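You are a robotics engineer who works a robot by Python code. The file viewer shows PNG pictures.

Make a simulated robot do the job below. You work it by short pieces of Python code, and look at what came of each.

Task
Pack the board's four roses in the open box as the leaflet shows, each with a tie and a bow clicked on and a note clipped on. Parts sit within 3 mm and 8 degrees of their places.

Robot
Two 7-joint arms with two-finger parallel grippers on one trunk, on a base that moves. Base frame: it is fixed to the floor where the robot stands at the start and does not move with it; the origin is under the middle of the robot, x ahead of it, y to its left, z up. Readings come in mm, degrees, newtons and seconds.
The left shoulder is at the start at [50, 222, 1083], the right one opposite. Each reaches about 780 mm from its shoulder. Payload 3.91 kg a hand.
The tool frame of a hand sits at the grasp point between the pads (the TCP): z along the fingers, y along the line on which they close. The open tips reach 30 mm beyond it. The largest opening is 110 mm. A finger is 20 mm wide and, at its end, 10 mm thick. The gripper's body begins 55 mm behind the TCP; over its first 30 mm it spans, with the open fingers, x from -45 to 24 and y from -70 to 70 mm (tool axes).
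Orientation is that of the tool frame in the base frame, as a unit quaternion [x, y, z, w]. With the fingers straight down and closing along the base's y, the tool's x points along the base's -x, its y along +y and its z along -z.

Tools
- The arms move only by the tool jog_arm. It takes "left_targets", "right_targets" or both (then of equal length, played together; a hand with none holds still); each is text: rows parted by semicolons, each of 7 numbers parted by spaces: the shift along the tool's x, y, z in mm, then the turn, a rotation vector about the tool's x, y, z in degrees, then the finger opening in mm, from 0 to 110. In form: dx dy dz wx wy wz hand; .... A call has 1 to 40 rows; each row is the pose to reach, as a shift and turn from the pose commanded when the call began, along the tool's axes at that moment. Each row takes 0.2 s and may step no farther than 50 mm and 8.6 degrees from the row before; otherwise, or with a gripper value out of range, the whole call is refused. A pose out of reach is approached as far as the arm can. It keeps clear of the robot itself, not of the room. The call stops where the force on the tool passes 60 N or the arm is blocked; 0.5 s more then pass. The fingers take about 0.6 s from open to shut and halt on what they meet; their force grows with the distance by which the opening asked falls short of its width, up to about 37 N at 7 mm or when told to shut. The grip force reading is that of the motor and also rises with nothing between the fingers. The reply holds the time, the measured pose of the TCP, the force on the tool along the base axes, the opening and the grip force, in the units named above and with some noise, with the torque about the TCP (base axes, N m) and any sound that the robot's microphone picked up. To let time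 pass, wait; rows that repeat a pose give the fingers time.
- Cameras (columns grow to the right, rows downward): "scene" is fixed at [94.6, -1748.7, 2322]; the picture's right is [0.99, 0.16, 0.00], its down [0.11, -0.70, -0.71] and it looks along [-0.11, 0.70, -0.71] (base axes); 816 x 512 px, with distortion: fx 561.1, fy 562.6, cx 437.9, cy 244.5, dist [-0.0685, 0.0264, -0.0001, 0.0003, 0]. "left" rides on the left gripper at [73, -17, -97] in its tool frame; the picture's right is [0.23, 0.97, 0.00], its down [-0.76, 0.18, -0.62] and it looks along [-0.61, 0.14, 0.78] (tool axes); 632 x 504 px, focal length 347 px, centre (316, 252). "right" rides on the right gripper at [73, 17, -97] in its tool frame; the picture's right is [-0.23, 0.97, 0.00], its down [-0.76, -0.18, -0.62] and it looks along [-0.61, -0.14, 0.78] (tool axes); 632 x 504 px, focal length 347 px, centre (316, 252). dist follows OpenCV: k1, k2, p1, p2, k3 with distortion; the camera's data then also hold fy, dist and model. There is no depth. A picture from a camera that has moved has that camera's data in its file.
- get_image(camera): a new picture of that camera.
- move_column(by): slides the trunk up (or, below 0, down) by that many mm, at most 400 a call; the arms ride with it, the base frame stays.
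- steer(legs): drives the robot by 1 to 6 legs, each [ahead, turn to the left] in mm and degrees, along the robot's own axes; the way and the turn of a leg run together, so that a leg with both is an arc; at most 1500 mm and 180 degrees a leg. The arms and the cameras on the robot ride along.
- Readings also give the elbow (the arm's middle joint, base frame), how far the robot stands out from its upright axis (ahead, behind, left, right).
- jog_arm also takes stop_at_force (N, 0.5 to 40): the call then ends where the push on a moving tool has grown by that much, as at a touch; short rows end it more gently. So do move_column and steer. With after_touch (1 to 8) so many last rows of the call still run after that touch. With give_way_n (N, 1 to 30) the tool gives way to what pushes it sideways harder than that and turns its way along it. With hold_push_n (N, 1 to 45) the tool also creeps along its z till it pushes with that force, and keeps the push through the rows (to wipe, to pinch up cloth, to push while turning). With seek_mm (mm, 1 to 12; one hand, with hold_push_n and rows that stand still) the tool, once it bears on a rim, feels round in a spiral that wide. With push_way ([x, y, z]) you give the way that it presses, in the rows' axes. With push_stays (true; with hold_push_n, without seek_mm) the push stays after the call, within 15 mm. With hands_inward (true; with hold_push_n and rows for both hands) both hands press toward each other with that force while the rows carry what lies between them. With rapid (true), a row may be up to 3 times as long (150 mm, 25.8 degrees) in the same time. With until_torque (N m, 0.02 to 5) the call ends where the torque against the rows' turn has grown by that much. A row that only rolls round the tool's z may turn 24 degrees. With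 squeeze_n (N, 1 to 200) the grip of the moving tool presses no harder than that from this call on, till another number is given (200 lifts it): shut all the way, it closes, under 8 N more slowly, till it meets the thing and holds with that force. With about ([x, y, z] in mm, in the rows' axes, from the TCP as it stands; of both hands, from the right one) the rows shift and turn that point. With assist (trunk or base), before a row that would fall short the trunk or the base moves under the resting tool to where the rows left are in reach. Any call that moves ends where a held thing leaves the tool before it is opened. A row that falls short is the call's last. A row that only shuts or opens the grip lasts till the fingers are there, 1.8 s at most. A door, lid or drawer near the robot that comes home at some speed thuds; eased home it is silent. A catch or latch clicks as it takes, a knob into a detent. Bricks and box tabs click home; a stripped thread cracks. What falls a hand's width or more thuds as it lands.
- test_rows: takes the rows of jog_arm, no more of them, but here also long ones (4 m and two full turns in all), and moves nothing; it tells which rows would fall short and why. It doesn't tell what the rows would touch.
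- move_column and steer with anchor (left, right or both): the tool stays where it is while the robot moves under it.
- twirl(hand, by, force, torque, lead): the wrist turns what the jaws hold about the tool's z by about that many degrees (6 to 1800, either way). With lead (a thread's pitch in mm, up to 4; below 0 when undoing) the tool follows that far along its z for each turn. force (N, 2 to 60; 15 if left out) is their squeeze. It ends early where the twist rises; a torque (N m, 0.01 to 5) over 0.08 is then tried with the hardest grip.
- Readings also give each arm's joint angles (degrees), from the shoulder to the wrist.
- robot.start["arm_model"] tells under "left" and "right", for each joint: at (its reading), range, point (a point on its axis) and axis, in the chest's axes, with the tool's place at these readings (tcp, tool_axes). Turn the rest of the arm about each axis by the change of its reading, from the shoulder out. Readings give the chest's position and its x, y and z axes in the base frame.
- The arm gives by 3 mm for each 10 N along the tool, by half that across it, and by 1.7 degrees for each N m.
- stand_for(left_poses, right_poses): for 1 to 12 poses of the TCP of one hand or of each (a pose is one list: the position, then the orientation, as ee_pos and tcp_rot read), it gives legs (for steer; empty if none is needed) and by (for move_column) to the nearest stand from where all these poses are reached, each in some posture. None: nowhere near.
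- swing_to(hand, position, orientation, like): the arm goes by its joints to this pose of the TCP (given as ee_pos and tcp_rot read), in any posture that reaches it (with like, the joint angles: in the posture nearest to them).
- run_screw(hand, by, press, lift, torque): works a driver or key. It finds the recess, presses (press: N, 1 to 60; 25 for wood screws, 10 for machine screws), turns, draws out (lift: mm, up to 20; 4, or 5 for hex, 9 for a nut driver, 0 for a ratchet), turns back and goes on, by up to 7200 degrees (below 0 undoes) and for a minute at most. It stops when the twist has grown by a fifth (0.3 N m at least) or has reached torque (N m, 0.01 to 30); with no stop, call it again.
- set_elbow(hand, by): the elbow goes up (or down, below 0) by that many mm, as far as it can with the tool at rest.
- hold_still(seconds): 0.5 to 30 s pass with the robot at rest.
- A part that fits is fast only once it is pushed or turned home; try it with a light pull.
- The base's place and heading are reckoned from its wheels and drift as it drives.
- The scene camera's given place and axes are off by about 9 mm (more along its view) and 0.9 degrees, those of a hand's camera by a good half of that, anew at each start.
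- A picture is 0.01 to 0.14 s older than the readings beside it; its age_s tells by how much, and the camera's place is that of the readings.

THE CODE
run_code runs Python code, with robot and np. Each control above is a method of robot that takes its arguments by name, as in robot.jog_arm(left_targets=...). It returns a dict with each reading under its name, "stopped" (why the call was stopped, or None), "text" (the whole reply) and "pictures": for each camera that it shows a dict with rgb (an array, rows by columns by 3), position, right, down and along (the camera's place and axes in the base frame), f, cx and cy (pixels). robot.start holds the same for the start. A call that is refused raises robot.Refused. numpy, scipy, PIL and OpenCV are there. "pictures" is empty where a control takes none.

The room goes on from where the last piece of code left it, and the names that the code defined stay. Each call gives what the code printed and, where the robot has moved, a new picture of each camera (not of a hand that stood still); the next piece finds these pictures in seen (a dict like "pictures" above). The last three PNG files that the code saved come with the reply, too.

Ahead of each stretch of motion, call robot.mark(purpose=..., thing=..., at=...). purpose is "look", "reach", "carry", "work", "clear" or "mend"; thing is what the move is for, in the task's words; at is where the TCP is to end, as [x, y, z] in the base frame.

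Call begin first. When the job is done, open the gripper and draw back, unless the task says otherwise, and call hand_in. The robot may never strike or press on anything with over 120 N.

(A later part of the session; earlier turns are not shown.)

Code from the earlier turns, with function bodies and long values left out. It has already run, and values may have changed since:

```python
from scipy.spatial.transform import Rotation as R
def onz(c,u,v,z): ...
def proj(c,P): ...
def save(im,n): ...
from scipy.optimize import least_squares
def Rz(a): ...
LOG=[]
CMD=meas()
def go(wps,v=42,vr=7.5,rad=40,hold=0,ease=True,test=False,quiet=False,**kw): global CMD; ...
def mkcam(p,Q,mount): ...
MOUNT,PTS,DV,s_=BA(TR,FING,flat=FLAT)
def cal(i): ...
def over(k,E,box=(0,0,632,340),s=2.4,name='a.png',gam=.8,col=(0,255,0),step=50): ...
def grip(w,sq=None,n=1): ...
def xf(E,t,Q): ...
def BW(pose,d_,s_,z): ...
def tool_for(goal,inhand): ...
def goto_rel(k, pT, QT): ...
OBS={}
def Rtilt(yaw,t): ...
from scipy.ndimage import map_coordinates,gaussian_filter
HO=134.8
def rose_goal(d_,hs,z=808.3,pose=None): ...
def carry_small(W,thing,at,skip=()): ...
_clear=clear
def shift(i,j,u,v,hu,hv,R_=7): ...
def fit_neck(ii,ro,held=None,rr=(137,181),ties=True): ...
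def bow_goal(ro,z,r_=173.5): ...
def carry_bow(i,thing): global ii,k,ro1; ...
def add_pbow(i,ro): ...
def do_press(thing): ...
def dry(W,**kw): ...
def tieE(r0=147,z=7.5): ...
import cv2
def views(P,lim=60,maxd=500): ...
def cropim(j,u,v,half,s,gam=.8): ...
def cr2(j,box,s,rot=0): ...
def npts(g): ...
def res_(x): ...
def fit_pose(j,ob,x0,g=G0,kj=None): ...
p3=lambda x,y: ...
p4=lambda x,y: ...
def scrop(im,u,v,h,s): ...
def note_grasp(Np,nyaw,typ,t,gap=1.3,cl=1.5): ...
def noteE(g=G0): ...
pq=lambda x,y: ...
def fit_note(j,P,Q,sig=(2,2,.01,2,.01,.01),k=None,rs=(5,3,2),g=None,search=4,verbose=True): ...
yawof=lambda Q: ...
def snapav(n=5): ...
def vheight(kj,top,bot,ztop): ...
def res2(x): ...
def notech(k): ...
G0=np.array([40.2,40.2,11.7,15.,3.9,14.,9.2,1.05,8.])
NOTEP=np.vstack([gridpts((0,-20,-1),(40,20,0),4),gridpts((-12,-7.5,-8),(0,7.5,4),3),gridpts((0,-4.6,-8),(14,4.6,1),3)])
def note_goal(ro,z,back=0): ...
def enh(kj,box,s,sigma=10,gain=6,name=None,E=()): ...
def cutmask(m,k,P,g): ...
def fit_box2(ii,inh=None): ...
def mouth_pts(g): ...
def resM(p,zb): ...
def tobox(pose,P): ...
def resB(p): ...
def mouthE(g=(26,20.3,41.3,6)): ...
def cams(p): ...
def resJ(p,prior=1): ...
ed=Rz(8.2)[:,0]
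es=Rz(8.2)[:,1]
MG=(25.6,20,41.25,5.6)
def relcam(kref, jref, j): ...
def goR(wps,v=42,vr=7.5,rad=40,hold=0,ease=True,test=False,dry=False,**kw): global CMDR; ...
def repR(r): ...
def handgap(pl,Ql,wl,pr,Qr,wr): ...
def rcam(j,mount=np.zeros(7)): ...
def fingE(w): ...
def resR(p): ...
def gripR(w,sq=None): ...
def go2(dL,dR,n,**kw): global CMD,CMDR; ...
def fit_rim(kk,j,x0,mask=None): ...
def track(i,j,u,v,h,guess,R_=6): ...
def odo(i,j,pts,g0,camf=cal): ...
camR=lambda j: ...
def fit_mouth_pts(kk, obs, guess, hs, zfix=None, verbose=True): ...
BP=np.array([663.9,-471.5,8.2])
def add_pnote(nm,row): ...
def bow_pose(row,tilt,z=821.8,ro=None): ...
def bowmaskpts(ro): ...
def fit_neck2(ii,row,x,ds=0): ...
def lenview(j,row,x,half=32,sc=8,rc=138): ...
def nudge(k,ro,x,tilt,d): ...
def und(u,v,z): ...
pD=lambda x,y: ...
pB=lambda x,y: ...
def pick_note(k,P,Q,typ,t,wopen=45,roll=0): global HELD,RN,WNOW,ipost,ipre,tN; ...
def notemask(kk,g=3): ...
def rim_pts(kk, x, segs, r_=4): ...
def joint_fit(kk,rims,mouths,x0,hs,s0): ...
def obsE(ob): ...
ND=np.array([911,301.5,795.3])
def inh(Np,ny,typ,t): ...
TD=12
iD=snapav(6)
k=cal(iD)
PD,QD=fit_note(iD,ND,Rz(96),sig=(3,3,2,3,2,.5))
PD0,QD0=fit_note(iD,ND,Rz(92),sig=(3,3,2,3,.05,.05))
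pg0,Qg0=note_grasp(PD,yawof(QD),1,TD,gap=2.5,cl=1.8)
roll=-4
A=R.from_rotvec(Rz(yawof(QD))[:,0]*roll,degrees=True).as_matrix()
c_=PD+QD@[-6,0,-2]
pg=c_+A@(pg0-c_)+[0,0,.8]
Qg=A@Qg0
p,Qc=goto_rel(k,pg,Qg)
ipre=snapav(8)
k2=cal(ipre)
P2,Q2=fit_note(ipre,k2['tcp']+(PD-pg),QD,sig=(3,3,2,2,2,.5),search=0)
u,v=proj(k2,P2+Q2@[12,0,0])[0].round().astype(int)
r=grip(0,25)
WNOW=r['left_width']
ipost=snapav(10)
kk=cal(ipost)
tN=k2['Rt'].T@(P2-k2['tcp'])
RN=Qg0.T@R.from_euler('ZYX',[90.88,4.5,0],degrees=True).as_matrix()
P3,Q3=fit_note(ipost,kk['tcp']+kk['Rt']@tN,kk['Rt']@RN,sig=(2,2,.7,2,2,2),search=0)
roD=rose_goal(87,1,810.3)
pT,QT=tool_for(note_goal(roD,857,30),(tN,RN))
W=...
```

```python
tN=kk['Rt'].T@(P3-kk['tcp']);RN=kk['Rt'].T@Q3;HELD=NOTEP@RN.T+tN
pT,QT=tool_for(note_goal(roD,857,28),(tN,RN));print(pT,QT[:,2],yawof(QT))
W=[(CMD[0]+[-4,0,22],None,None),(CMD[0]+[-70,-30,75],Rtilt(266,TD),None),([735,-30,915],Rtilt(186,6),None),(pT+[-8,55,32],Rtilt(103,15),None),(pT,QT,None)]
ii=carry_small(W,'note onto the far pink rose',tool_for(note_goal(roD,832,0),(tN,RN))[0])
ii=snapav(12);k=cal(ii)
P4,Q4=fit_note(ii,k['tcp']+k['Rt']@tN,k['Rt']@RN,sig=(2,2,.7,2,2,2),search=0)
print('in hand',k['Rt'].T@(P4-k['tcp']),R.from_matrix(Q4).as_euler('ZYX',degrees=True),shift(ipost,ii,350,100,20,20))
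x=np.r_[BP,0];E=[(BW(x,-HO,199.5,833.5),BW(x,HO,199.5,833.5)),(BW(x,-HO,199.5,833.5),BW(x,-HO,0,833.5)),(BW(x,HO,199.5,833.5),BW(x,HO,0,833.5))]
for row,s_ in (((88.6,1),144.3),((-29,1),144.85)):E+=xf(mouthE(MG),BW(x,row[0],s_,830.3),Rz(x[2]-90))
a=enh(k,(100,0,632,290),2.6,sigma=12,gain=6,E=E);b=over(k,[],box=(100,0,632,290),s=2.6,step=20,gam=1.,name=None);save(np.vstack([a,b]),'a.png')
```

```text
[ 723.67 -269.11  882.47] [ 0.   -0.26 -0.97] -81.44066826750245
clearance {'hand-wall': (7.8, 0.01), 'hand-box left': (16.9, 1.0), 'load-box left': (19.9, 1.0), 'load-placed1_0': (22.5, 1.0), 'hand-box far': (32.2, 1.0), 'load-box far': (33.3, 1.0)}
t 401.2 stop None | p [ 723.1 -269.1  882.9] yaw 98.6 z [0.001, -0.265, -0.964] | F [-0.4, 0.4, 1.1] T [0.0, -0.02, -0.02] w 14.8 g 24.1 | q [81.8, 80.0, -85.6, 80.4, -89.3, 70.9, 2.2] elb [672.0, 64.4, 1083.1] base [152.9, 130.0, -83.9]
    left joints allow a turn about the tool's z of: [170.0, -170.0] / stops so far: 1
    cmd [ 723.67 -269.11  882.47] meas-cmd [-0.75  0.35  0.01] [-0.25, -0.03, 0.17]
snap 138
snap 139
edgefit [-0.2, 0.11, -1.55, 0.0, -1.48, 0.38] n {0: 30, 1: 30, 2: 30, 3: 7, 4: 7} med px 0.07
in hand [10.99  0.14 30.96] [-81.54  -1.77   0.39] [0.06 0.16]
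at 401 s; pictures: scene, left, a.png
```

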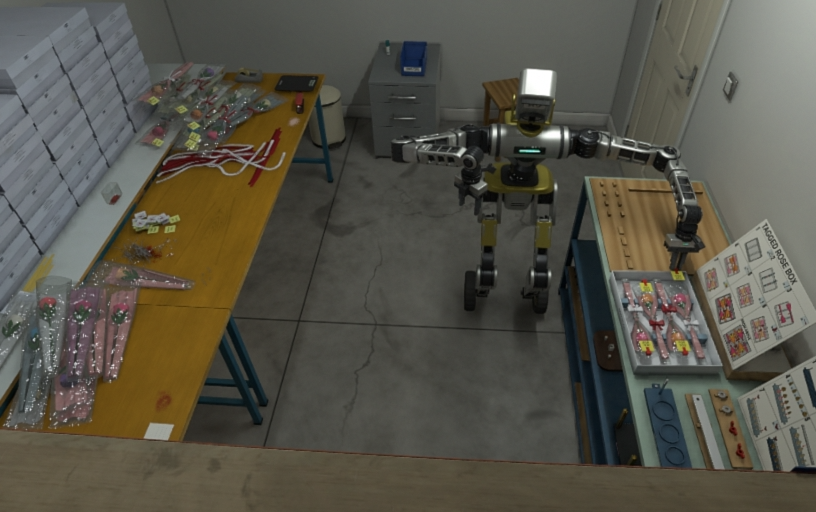

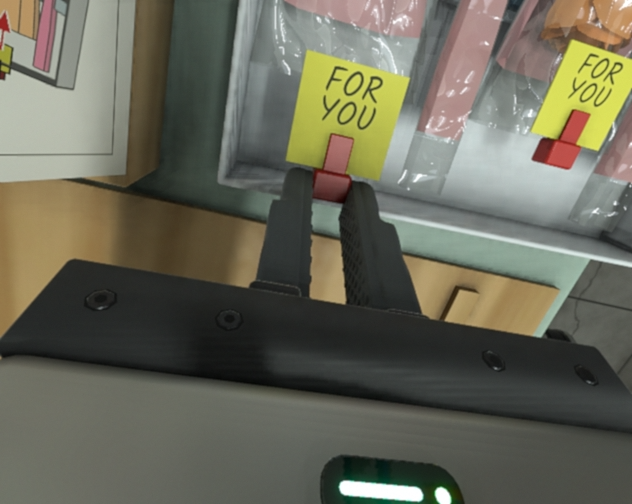

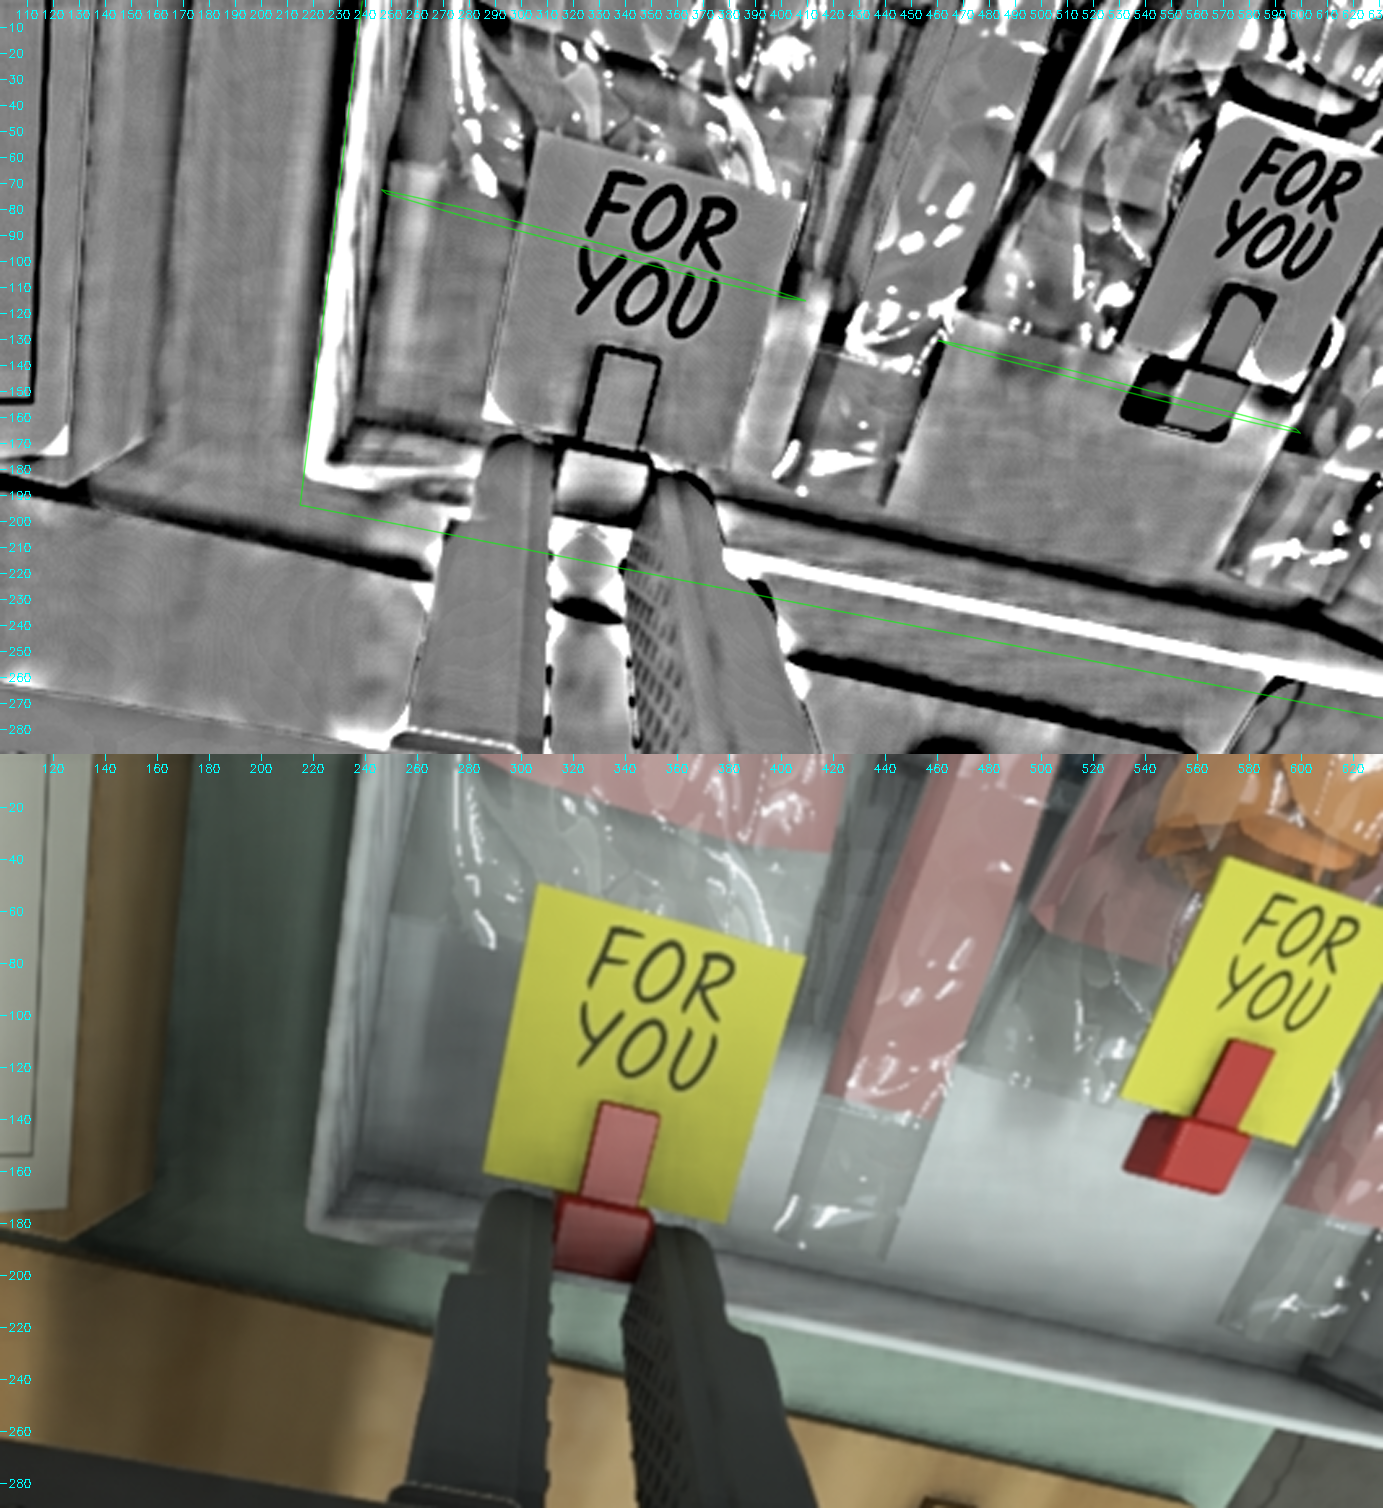

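```python
x=np.r_[BP+[0.8,-5.5,0],0]
rims=rim_pts(k,x,[(1,199.5,-65,55),(1,199.5,110,132),(0,HO,112,196)],r_=5);print(len(rims))
pj=joint_fit(k,rims,{},x,1,144.85)
A=R.from_rotvec([pj[4],pj[5],0],degrees=True).as_matrix();kc=mkcam(k['tcp'],A@k['Rt'],MOUNT);kc.update(rgb=k['rgb'],tcp=k['tcp'],Rt=A@k['Rt'])
E=[(BW(pj,-HO,199.5,833.5+pj[3]),BW(pj,HO,199.5,833.5+pj[3])),(BW(pj,HO,199.5,833.5+pj[3]),BW(pj,HO,0,833.5+pj[3]))]
for row,s_ in (((88.6,1),144.3),((-29,1),144.85)):E+=xf(mouthE(MG),BW(pj,row[0],s_,830.3+pj[3]),Rz(pj[2]-90))
PA,QA=fit_note(ii,BW(pj,-29,144.85,831.3+pj[3]),Rz(pj[2]-90),sig=(3,3,3,2,.5,.5),search=3,nomask=True,k=kc);print('A',tobox(pj,PA),R.from_matrix(QA).as_euler('ZYX',degrees=True))
PA2,QA2=fit_note(ii,BW(pj,-29,144.85,831.3+pj[3]),Rz(pj[2]-90),sig=(3,3,.02,2,.5,.5),search=3,nomask=True,k=kc);print('A zfix',tobox(pj,PA2))
print('note in box',tobox(pj,k['tcp']+A@k['Rt']@tN),R.from_matrix(A@k['Rt']@RN).as_euler('ZYX',degrees=True))
a=enh(kc,(215,30,325,120),7,sigma=12,gain=8);b=enh(kc,(215,30,325,120),7,sigma=12,gain=8,E=E);c=enh(kc,(370,70,480,160),7,sigma=12,gain=8);d=enh(kc,(370,70,480,160),7,sigma=12,gain=8,E=E);save(np.vstack([np.hstack([a,b]),np.hstack([c,d])]),'a.png')
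_=over(kc,E+xf(noteE(G0),PA,QA),box=(450,20,632,280),s=4,step=20,name='b.png')
```

```text
26
fit [ 664.8  -476.87    8.27    0.01   -0.01    0.01] sd dz 1.19 rms 0.09
edgefit [1.2, -0.65, 1.32, -0.4, 0.33, -0.2] n {0: 30, 1: 20, 2: 24, 3: 7, 4: 7} med px 0.08
A [-27.9  144.04 832.64] [-82.13   0.33  -0.2 ]
edgefit [0.3, -1.02, 0.0, -0.33, -0.31, -0.7] n {0: 30, 1: 20, 2: 23, 3: 7, 4: 7} med px 0.16
A zfix [-28.85 143.8  831.32]
note in box [ 86.49 178.65 857.1 ] [-81.54  -0.29  -0.  ]
at 401 s; pictures: a.png, b.png
```

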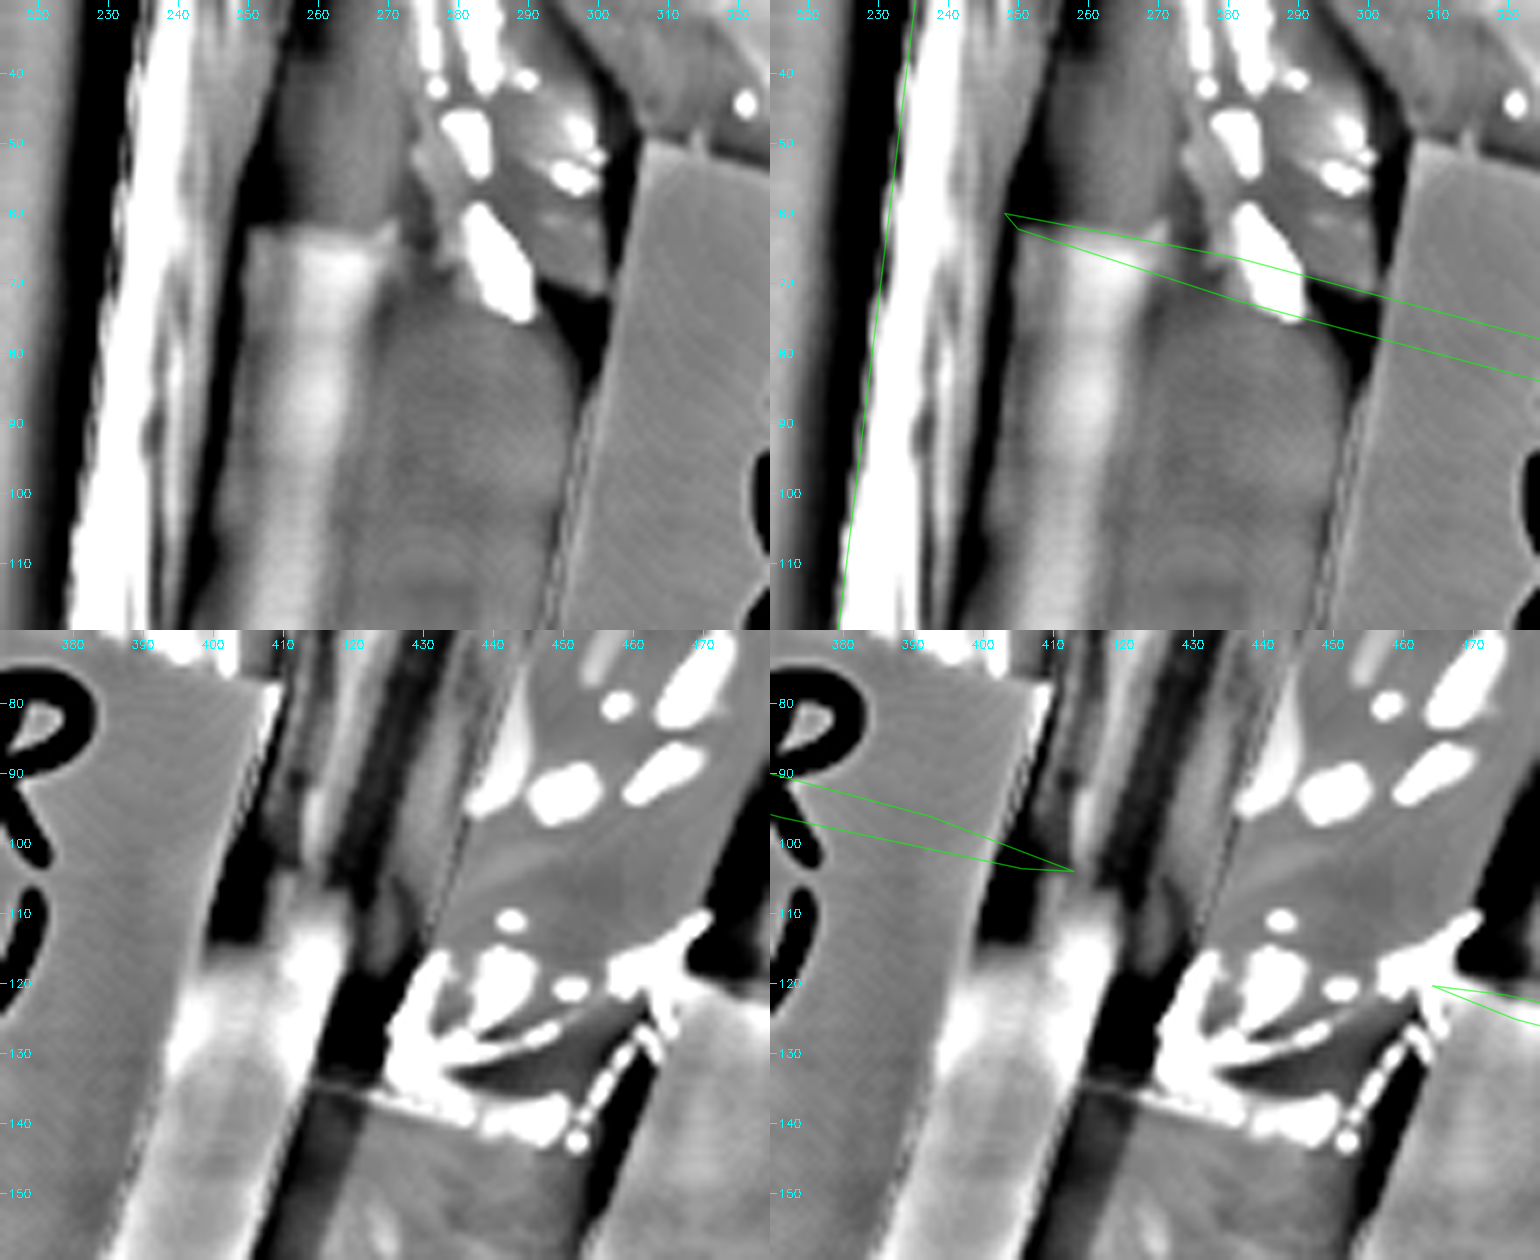

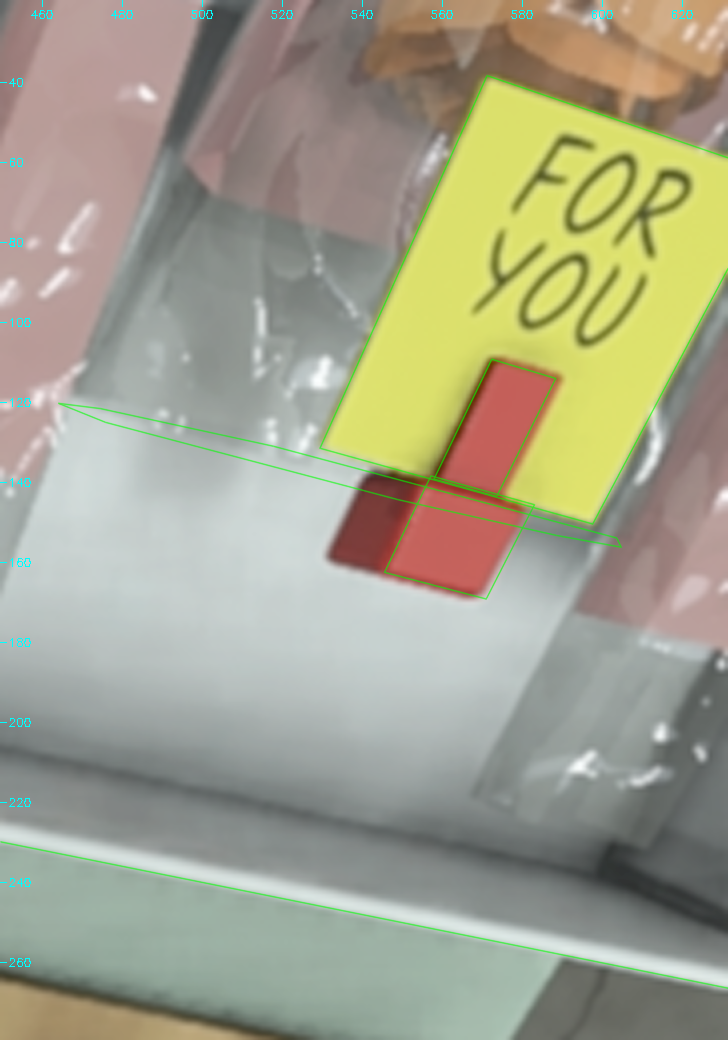

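```python
def textfit(kt,Pt,Qt,ko,P0,Q0,sig=(5,5,5,3,1.,1.),st=.9,so=.5):
    gx,gy=np.meshgrid(np.arange(15.5,37.5,.3),np.arange(-16.5,16.6,.3));L=np.c_[gx.ravel(),gy.ravel(),0*gx.ravel()]
    lin=lambda im:(im[...,1].astype(float)/255)**2.2
    gt=gaussian_filter(lin(kt['rgb']),st);go_=gaussian_filter(lin(ko['rgb']),so)
    uv=proj(kt,L@Qt.T+Pt);T=map_coordinates(gt,[uv[:,1],uv[:,0]],order=3)
    uv=proj(ko,L@Q0.T+P0);ok=(uv[:,0]<628)&(uv[:,1]>3)&(uv[:,0]>3);L=L[ok];T=T[ok]
    from scipy.ndimage import spline_filter
    gs=spline_filter(go_)
    B=np.c_[T,np.ones(len(T)),L[:,0],L[:,1]]
    def f(x):
        Q=Q0@R.from_euler('ZYX',x[3:],degrees=True).as_matrix();uv=proj(ko,L@Q.T+P0+x[:3]);I=map_coordinates(gs,[uv[:,1],uv[:,0]],order=3,prefilter=False)
        c=np.linalg.lstsq(B,I,rcond=None)[0];return np.r_[(I-B@c)/.06,x/np.array(sig)]
    s=least_squares(f,np.zeros(6),diff_step=None,x_scale=1.,method='lm');sd=np.sqrt(np.diag(np.linalg.inv(s.jac.T@s.jac)))
    print('textfit',s.x,'sd',sd,'rms',np.sqrt(np.mean(s.fun**2))*.06,len(T))
    return P0+s.x[:3],Q0@R.from_euler('ZYX',s.x[3:],degrees=True).as_matrix()
PDh,QDh=kc['tcp']+kc['Rt']@tN,kc['Rt']@RN
for pit in(0,-1.):
  for st in(1.2,1.6):
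    Qh=QDh@R.from_euler('y',pit,degrees=True).as_matrix()
    Pa,Qa=textfit(kc,PDh,Qh,kc,PA,QA,st=st);print(pit,st,tobox(pj,Pa),tobox(pj,Pa+Qa@[26,0,0]),R.from_matrix(Qa).as_euler('ZYX',degrees=True))
# the held note against its own picture on the board
Pa,Qa=textfit(k2,P2,Q2,kc,PDh,QDh,st=.7,so=.7,sig=(5,5,5,3,3,3));print(kc['Rt'].T@(Pa-kc['tcp']),R.from_matrix(Qa).as_euler('ZYX',degrees=True))
Pa,Qa=textfit(k2,P2,Q2,k2 and cal(iD),PD,QD,st=1.2,so=.6);print(Pa,R.from_matrix(Qa).as_euler('ZYX',degrees=True),P2)
```

```text
textfit [-0.03  0.06 -0.02  0.21 -0.65  0.38] sd [0.08 0.04 0.1  0.04 0.05 0.05] rms 0.02699583692010591 8097
0 1.2 [-27.92 144.1  832.61] [-28.   118.1  832.75] [-81.92  -0.32   0.18]
textfit [ 0.11  0.12  0.11  0.28 -0.8   0.54] sd [0.08 0.04 0.1  0.04 0.05 0.05] rms 0.043975629271993846 8097
0 1.6 [-27.78 144.14 832.75] [-27.83 118.15 832.96] [-81.85  -0.47   0.34]
textfit [ 0.28  0.21  0.35  0.2  -0.87  0.34] sd [0.08 0.04 0.1  0.04 0.05 0.05] rms 0.027014106702872014 8097
-1.0 1.2 [-27.6  144.2  832.99] [-27.68 118.2  833.23] [-81.92  -0.53   0.14]
textfit [ 0.39  0.26  0.46  0.27 -1.01  0.49] sd [0.08 0.03 0.1  0.04 0.05 0.05] rms 0.04398342649911276 8097
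-1.0 1.6 [-27.48 144.24 833.1 ] [-27.53 118.24 833.41] [-81.86  -0.68   0.29]
textfit [ 0.01  0.06 -0.11 -0.04  0.02 -0.17] sd [0.03 0.01 0.16 0.04 0.27 0.27] rms 0.028541292604943362 8214
[11.45 -0.01 29.59] [-81.58  -0.27  -0.17]
textfit [ 0.1   0.02 -0.37 -0.06  0.03  0.23] sd [0.07 0.02 0.3  0.08 0.37 0.36] rms 0.009917667565751877 8214
[911.73 305.36 794.77] [90.82  4.43 -0.02] [912.41 305.4  795.17]
at 401 s; pictures: none, as the robot has not moved
```

```python
Pn=tobox(pj,kc['tcp']+kc['Rt']@tN);ztgt=832.9
dv=ed*(87.9-Pn[0])+es*(162.8-Pn[1])+[0,0,ztgt-Pn[2]];p0=CMD[0].copy();print(dv)
r=go([(p0+dv+[0,0,7],None,None),(p0+dv,None,None)],v=8,rad=2,quiet=True);print(r['left_wrist_force'])
j1=snapav(12)
REF=(kc['tcp'],kc['Rt']);jref=ii
k1=relcam(REF,jref,j1)
print(odo(ii,j1,[(220,180,833.5),(470,288,787),(130,175,832),(545,165,826),(435,130,816),(490,45,816),(575,115,834)],dv))
E=[(BW(pj,-HO,199.5,833.5+pj[3]),BW(pj,HO,199.5,833.5+pj[3])),(BW(pj,HO,199.5,833.5+pj[3]),BW(pj,HO,0,833.5+pj[3]))]
E+=xf(mouthE(MG),BW(pj,88.6,144.3,830.8),Rz(pj[2]-90))+xf(noteE(G0),PA,QA)
a=enh(k1,(190,50,480,230),5,sigma=12,gain=7);b=enh(k1,(190,50,480,230),5,sigma=12,gain=7,E=E);save(np.vstack([a,b]),'a.png')
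```

```text
[  3.66 -15.49 -24.2 ]
    cmd [ 727.34 -284.6   858.27] meas-cmd [0.51 0.34 0.38] [-0.28, -0.02, 0.18]
[0.1, -0.5, -0.8]
snap 140
q [np.float32(0.97), np.float32(0.18), np.float32(0.89), np.float32(0.99), np.float32(0.69), np.float32(0.93), np.float32(0.98)] res [-0.   0.   0.3 -3.9 -0.2 -0.  -0.4 -0.9  1.  -0.3 -2.3  9.3  2.9  1.9
 -0.1 -0.5  0.6]
(array([  1.93, -16.37, -23.79]), array([-0.05, -0.27,  0.31]))
at 403 s; pictures: scene, left, a.png
```

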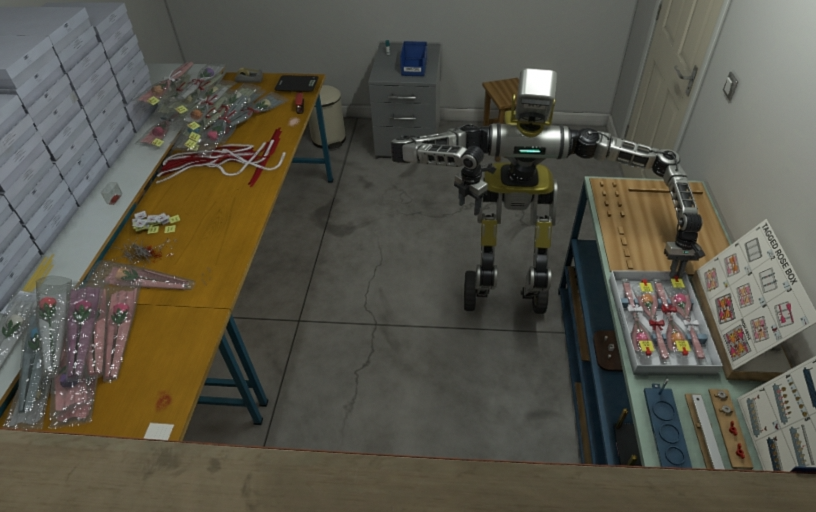

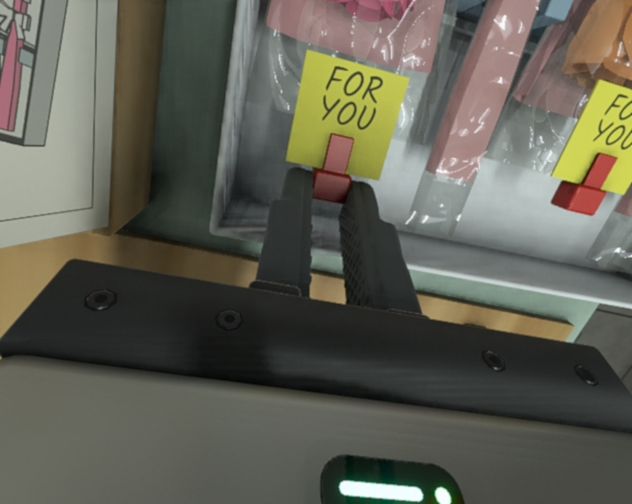

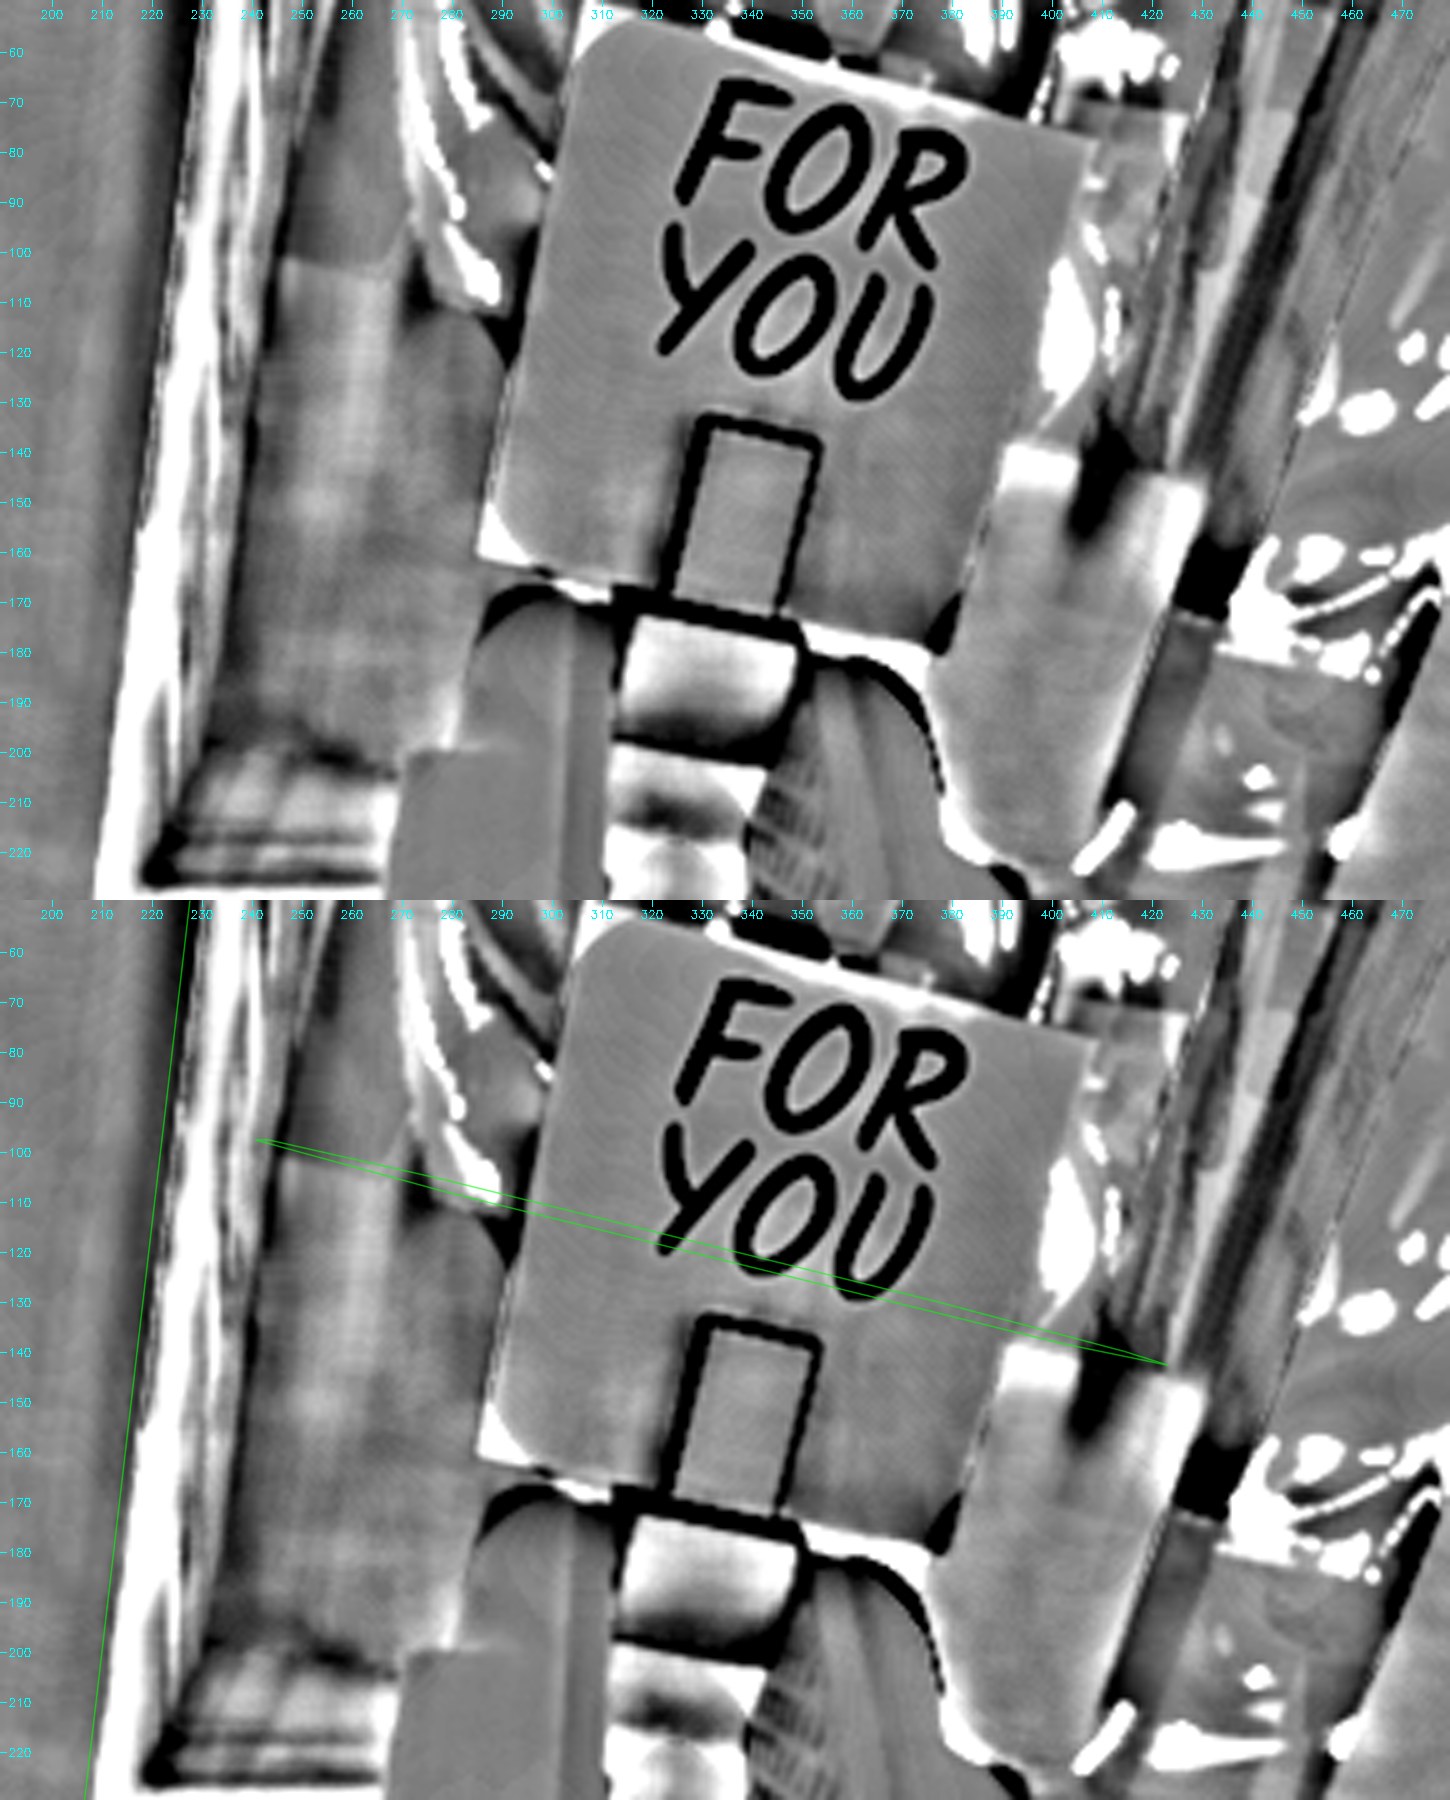

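```python
def locate(j,x0):
    kq=relcam(REF,jref,j)
    rims=rim_pts(kq,np.r_[x0[:3],0],[(1,199.5,-50,50),(1,199.5,113,132),(0,HO,100,196)],r_=5)
    pq=joint_fit(kq,rims,{},np.r_[x0[:3],0],1,144.85);A=R.from_rotvec([pq[4],pq[5],0],degrees=True).as_matrix()
    kq2=mkcam(kq['tcp'],A@kq['Rt'],MOUNT);kq2.update(rgb=kq['rgb'],tcp=kq['tcp'],Rt=A@kq['Rt'])
    print(len(rims),'note in box',tobox(pq,kq2['tcp']+kq2['Rt']@tN));return kq2,pq
k1,p1=locate(j1,pj)
Pa,Qa=textfit(k1,k1['tcp']+k1['Rt']@tN,k1['Rt']@RN,k1,BW(p1,-27.9,144.1,832.7),Rz(p1[2]-90.1),st=.9,sig=(5,5,5,.3,.3,.3));print('A',tobox(p1,Pa))
Pa,Qa=textfit(kc,PDh,QDh,k1,k1['tcp']+k1['Rt']@tN,k1['Rt']@RN,st=.7,so=.7,sig=(5,5,5,3,3,3))
for nm,uv,z in [('top left',(290,112),830.8),('top right',(391,138.3),830.8),('r2',(404,140.5),826),('us left',(247,101),816.4),('us right',(421,144.3),816.4)]:print(nm,tobox(p1,onz(k1,*uv,z)))
E=xf(mouthE(MG),BW(p1,88.6,144.3,830.8),Rz(p1[2]-90))
a=over(k1,[],box=(230,80,310,140),s=10,step=10,gam=1.,name=None);b=over(k1,[],box=(370,110,450,170),s=10,step=10,gam=1.,name=None)
c=enh(k1,(230,80,310,140),10,sigma=14,gain=6,E=E);d=enh(k1,(370,110,450,170),10,sigma=14,gain=4,E=E);save(np.vstack([np.hstack([a,b]),np.hstack([c,d])]),'a.png')
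```

```text
fit [ 663.58 -476.72    8.24   -0.     -0.01   -0.01] sd dz 1.17 rms 0.13
30 note in box [ 88.99 162.53 832.91]
textfit [-0.06  0.54 -1.65 -0.11 -0.32  0.07] sd [0.1  0.03 0.11 0.07 0.09 0.07] rms 0.02172898119526808 4594
A [-27.88 144.65 831.05]
textfit [ 0.    0.   -0.    0.   -0.02 -0.04] sd [0.03 0.01 0.16 0.04 0.27 0.27] rms 0.0027870226424797128 8214
top left [110.48 144.5  830.8 ]
top right [ 68.36 145.04 830.8 ]
r2 [ 60.99 144.81 826.  ]
us left [128.22 144.77 816.4 ]
us right [ 49.17 144.94 816.4 ]
at 403 s; pictures: a.png
```

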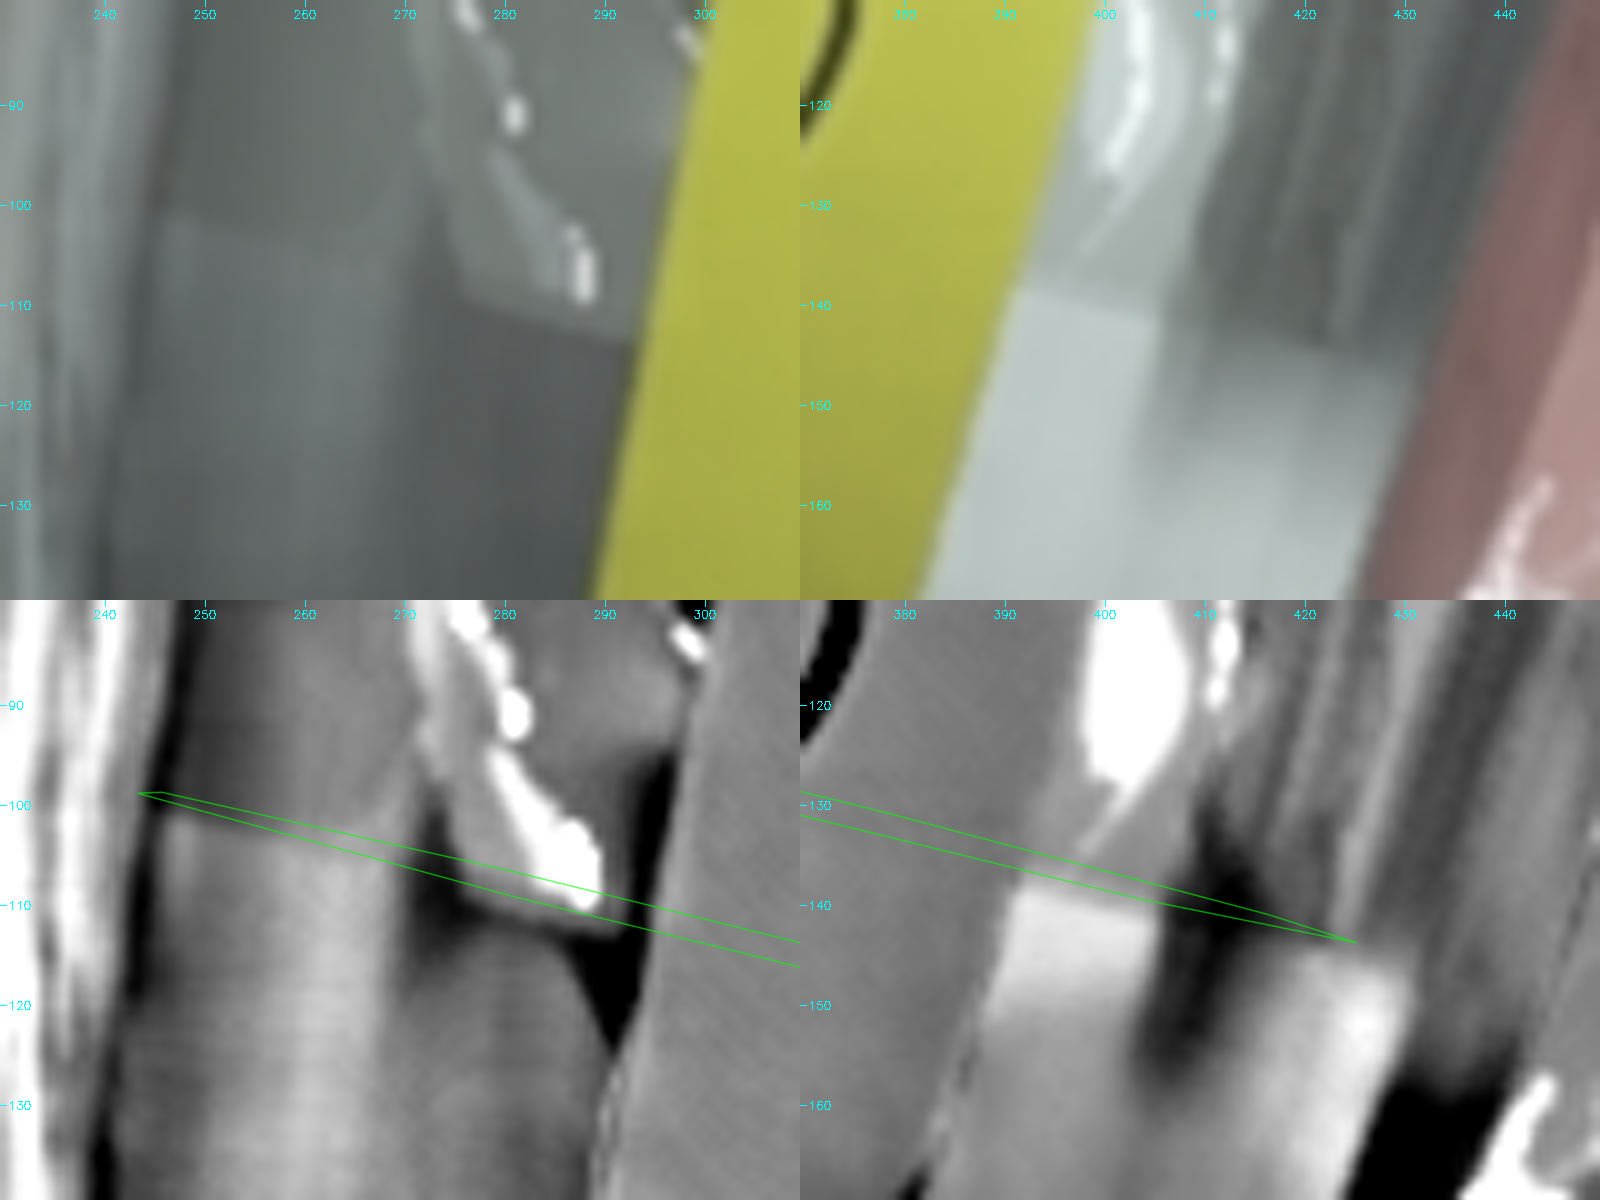

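```python
from scipy.ndimage import spline_filter
def direct(ka,ja,jb,kb0,patches,rsig=.15,sa=1.,sb=1.2):
    ga=gaussian_filter((LOG[ja]['rgb'].astype(float).mean(2)/255)**2.2,sa);gb=spline_filter(gaussian_filter((LOG[jb]['rgb'].astype(float).mean(2)/255)**2.2,sb))
    D=[]
    for poly,pl,sz in patches:
        m=np.zeros(ga.shape,np.uint8);cv2.fillPoly(m,[np.int32(poly)],1);vv,uu=np.nonzero(m)
        ray=ka['along']+np.outer((uu-ka['cx'])/ka['f'],ka['right'])+np.outer((vv-ka['cy'])/ka['f'],ka['down'])
        P0_,n=(np.array([0,0,pl]),np.array([0,0,1.])) if np.isscalar(pl) else pl
        P=ka['position']+ray*(((P0_-ka['position'])@n)/(ray@n))[:,None];uv=proj(kb0,P);ok=(uv[:,0]>5)&(uv[:,0]<626)&(uv[:,1]>5)
        T=ga[vv,uu][ok];D.append((ray[ok],P0_,n,np.c_[T,np.ones(len(T)),uu[ok]-uu.mean(),vv[ok]-vv.mean()],sz))
    def f(x):
        A=R.from_rotvec(x[3:6],degrees=True).as_matrix();kb=mkcam(kb0['tcp']+x[:3],A@kb0['Rt'],MOUNT);o=[]
        for i,(ray,P0_,n,B,sz) in enumerate(D):
            P=ka['position']+ray*((((P0_-ka['position'])@n)+x[6+i])/(ray@n))[:,None];uv=proj(kb,P);I=map_coordinates(gb,[uv[:,1],uv[:,0]],order=3,prefilter=False)
            c=np.linalg.lstsq(B,I,rcond=None)[0];o.append((I-B@c)/(.8*I.std()))
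            o.append([x[6+i]/sz])
        return np.r_[np.concatenate(o),x[3:6]/rsig]
    s=least_squares(f,np.zeros(6+len(D)),method='lm');sd=np.sqrt(np.diag(np.linalg.inv(s.jac.T@s.jac)))
    print('direct',s.x,'\n   sd',sd[:6],'rms',np.sqrt(np.mean(s.fun**2)));return s.x
print(proj(kc,BW(pj,HO,199.5,833.5)),OBS['leaflet'])
ob=OBS['leaflet'];ax=np.argmin(ob[2]);nl=ob[1][:,ax]*np.sign(ob[1][2,ax]);LP=(ob[0]+nl*0,nl)
pat=[([(566,44),(625,64),(604,135),(583,131),(590,110),(568,104),(556,132),(528,130)],832.6,.7),
     ([(574,106),(594,112),(583,146),(560,140)],833.2,1.5),
     ([(212,10),(238,10),(222,178),(226,182),(262,190),(260,198),(210,190)],833.5,.7),
     ([(440,226),(580,257),(578,266),(438,235)],833.5,.7),
     ([(20,10),(100,10),(82,100),(20,90)],LP,15),
     ([(60,140),(132,140),(132,182),(60,182)],LP,15),
     ([(412,122),(466,132),(462,146),(410,138)],816,3),
     ([(440,250),(540,274),(538,288),(438,264)],787.3,1.5)]
k10=relcam(REF,jref,j1)
for rs in(.05,.3):xx=direct(kc,ii,j1,k10,pat,rsig=rs);print('  ->',tobox(pj,k10['tcp']+xx[:3]+R.from_rotvec(xx[3:6],degrees=True).as_matrix()@k10['Rt']@tN))
im=kc['rgb'].copy()
for p_ in pat:cv2.polylines(im,[np.int32(p_[0])],True,(255,0,255))
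save(cv2.resize(im[:320],None,fx=2.4,fy=2.4),'a.png')
```

```text
[[216.51 183.06]] (array([ 907.07, -446.19,  960.54]), array([[-0.11,  0.5 , -0.86],
       [ 0.99,  0.05, -0.09],
       [ 0.  ,  0.87,  0.5 ]]), array([211. , 152. ,   2.5]))
direct [ 0.93 -0.73  1.48  0.11  0.03  0.01  1.37  1.42 -0.53 -1.05  2.61  2.88
  3.6  -1.11] 
   sd [0.03 0.05 0.07 0.04 0.03 0.02] rms 0.3273123931069348
  -> [ 88.7  162.   834.34]
direct [ 0.96 -0.86  1.54  0.35  0.11  0.05  0.51  0.91 -0.38 -0.79  2.11  2.76
  3.65  0.88] 
   sd [0.04 0.06 0.08 0.06 0.04 0.02] rms 0.3259955408729702
  -> [ 88.7  161.98 834.33]
at 403 s; pictures: a.png
```

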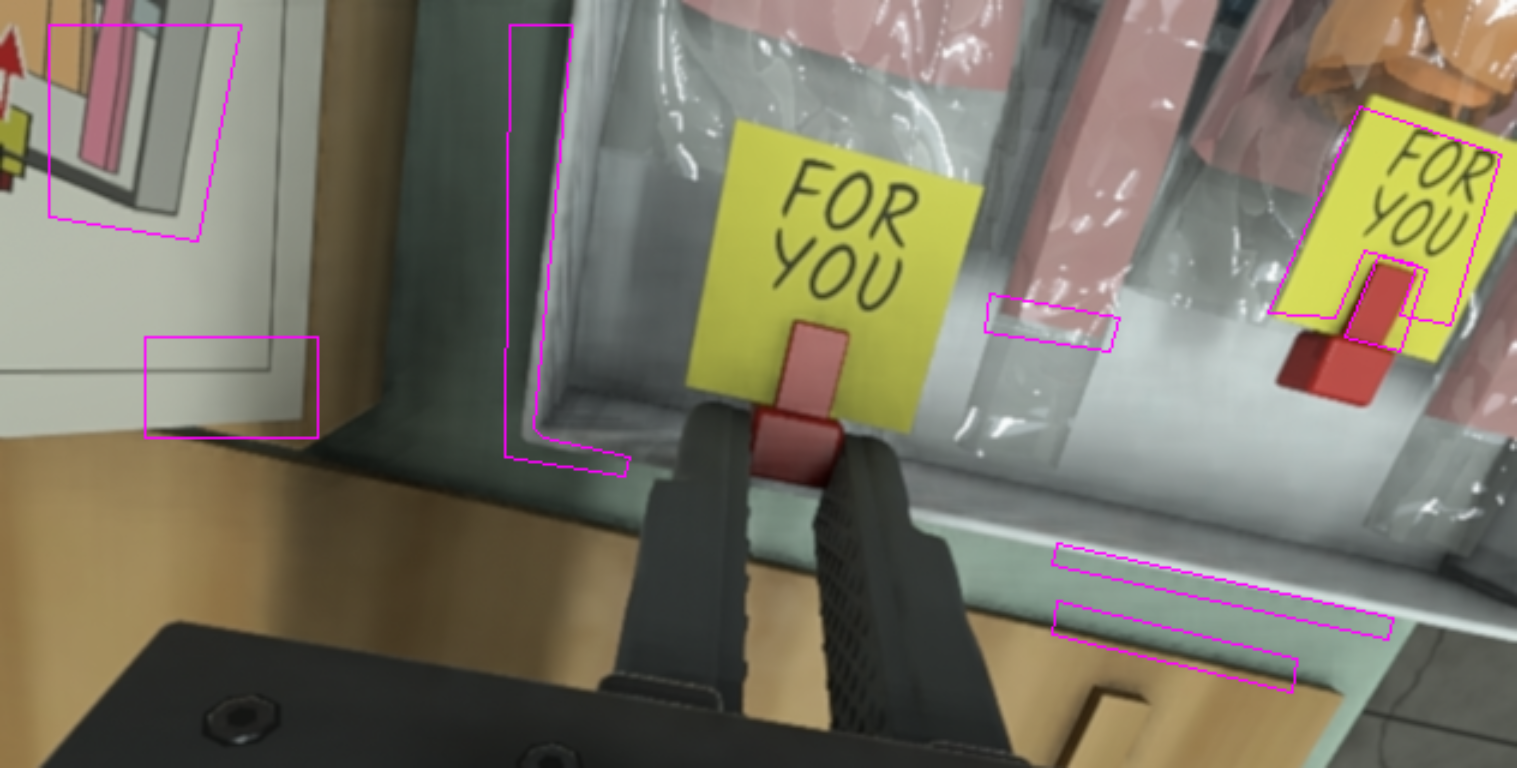

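```python
robot.mark(purpose='work',thing='note onto the far pink rose',at=(CMD[0]-es*17.7+[0,0,-1.4]).tolist())
r=go([(CMD[0]-es*2.4-ed*.6+[0,0,-1.4],None,None)],v=2,ease=False,stop_at_force=2.5)
j2=snapav(12)
def vpose(j,g=(1,-.8,1.5)):
    k0=relcam(REF,jref,j);k0=dict(mkcam(k0['tcp']+g,k0['Rt'],MOUNT),tcp=k0['tcp']+g,Rt=k0['Rt'])
    xx=direct(kc,ii,j,k0,pat,rsig=.1);Rt=R.from_rotvec(xx[3:6],degrees=True).as_matrix()@k0['Rt'];tcp=k0['tcp']+xx[:3]
    kq=mkcam(tcp,Rt,MOUNT);kq.update(rgb=LOG[j]['rgb'],tcp=tcp,Rt=Rt);print('  note ->',tobox(pj,tcp+Rt@tN));return kq
k2_=vpose(j2)
Pa,Qa=textfit(k2_,k2_['tcp']+k2_['Rt']@tN,k2_['Rt']@RN,k2_,BW(pj,-27.9,144.1,832.7),Rz(pj[2]-90.1),st=.9,sig=(5,5,5,.3,.3,.3));print('A',tobox(pj,Pa))
print(shift(j1,j2,350,100,20,20))
```

```text
t 403.4 stop None | p [ 727.2 -286.1  857.4] yaw 98.8 z [0.004, -0.265, -0.964] | F [0.0, -0.3, -0.2] T [-0.02, -0.01, 0.0] w 14.8 g 23.9 | q [79.0, 75.6, -86.2, 74.4, -88.8, 67.4, 0.5] elb [670.3, 41.7, 1077.3] base [152.9, 130.0, -83.9]
    left joints allow a turn about the tool's z of: [170.0, -170.0] / stops so far: 1
    cmd [ 727.08 -287.06  856.87] meas-cmd [-0.25  1.56  0.12] [-0.21, -0.12, 0.26]
snap 141
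direct [-0.66  0.09 -0.67  0.22  0.07  0.02  0.53  0.83 -0.15 -0.77  1.9   2.26
  3.68 -0.25] 
   sd [0.04 0.05 0.08 0.05 0.04 0.02] rms 0.36124873239758915
  note -> [ 87.5  159.75 832.26]
textfit [-0.31 -0.05 -0.32 -0.12 -0.15 -0.02] sd [0.09 0.03 0.09 0.06 0.08 0.06] rms 0.023142163033028827 5241
A [-28.21 144.09 832.38]
[-0. -0.]
at 403 s; pictures: scene
```

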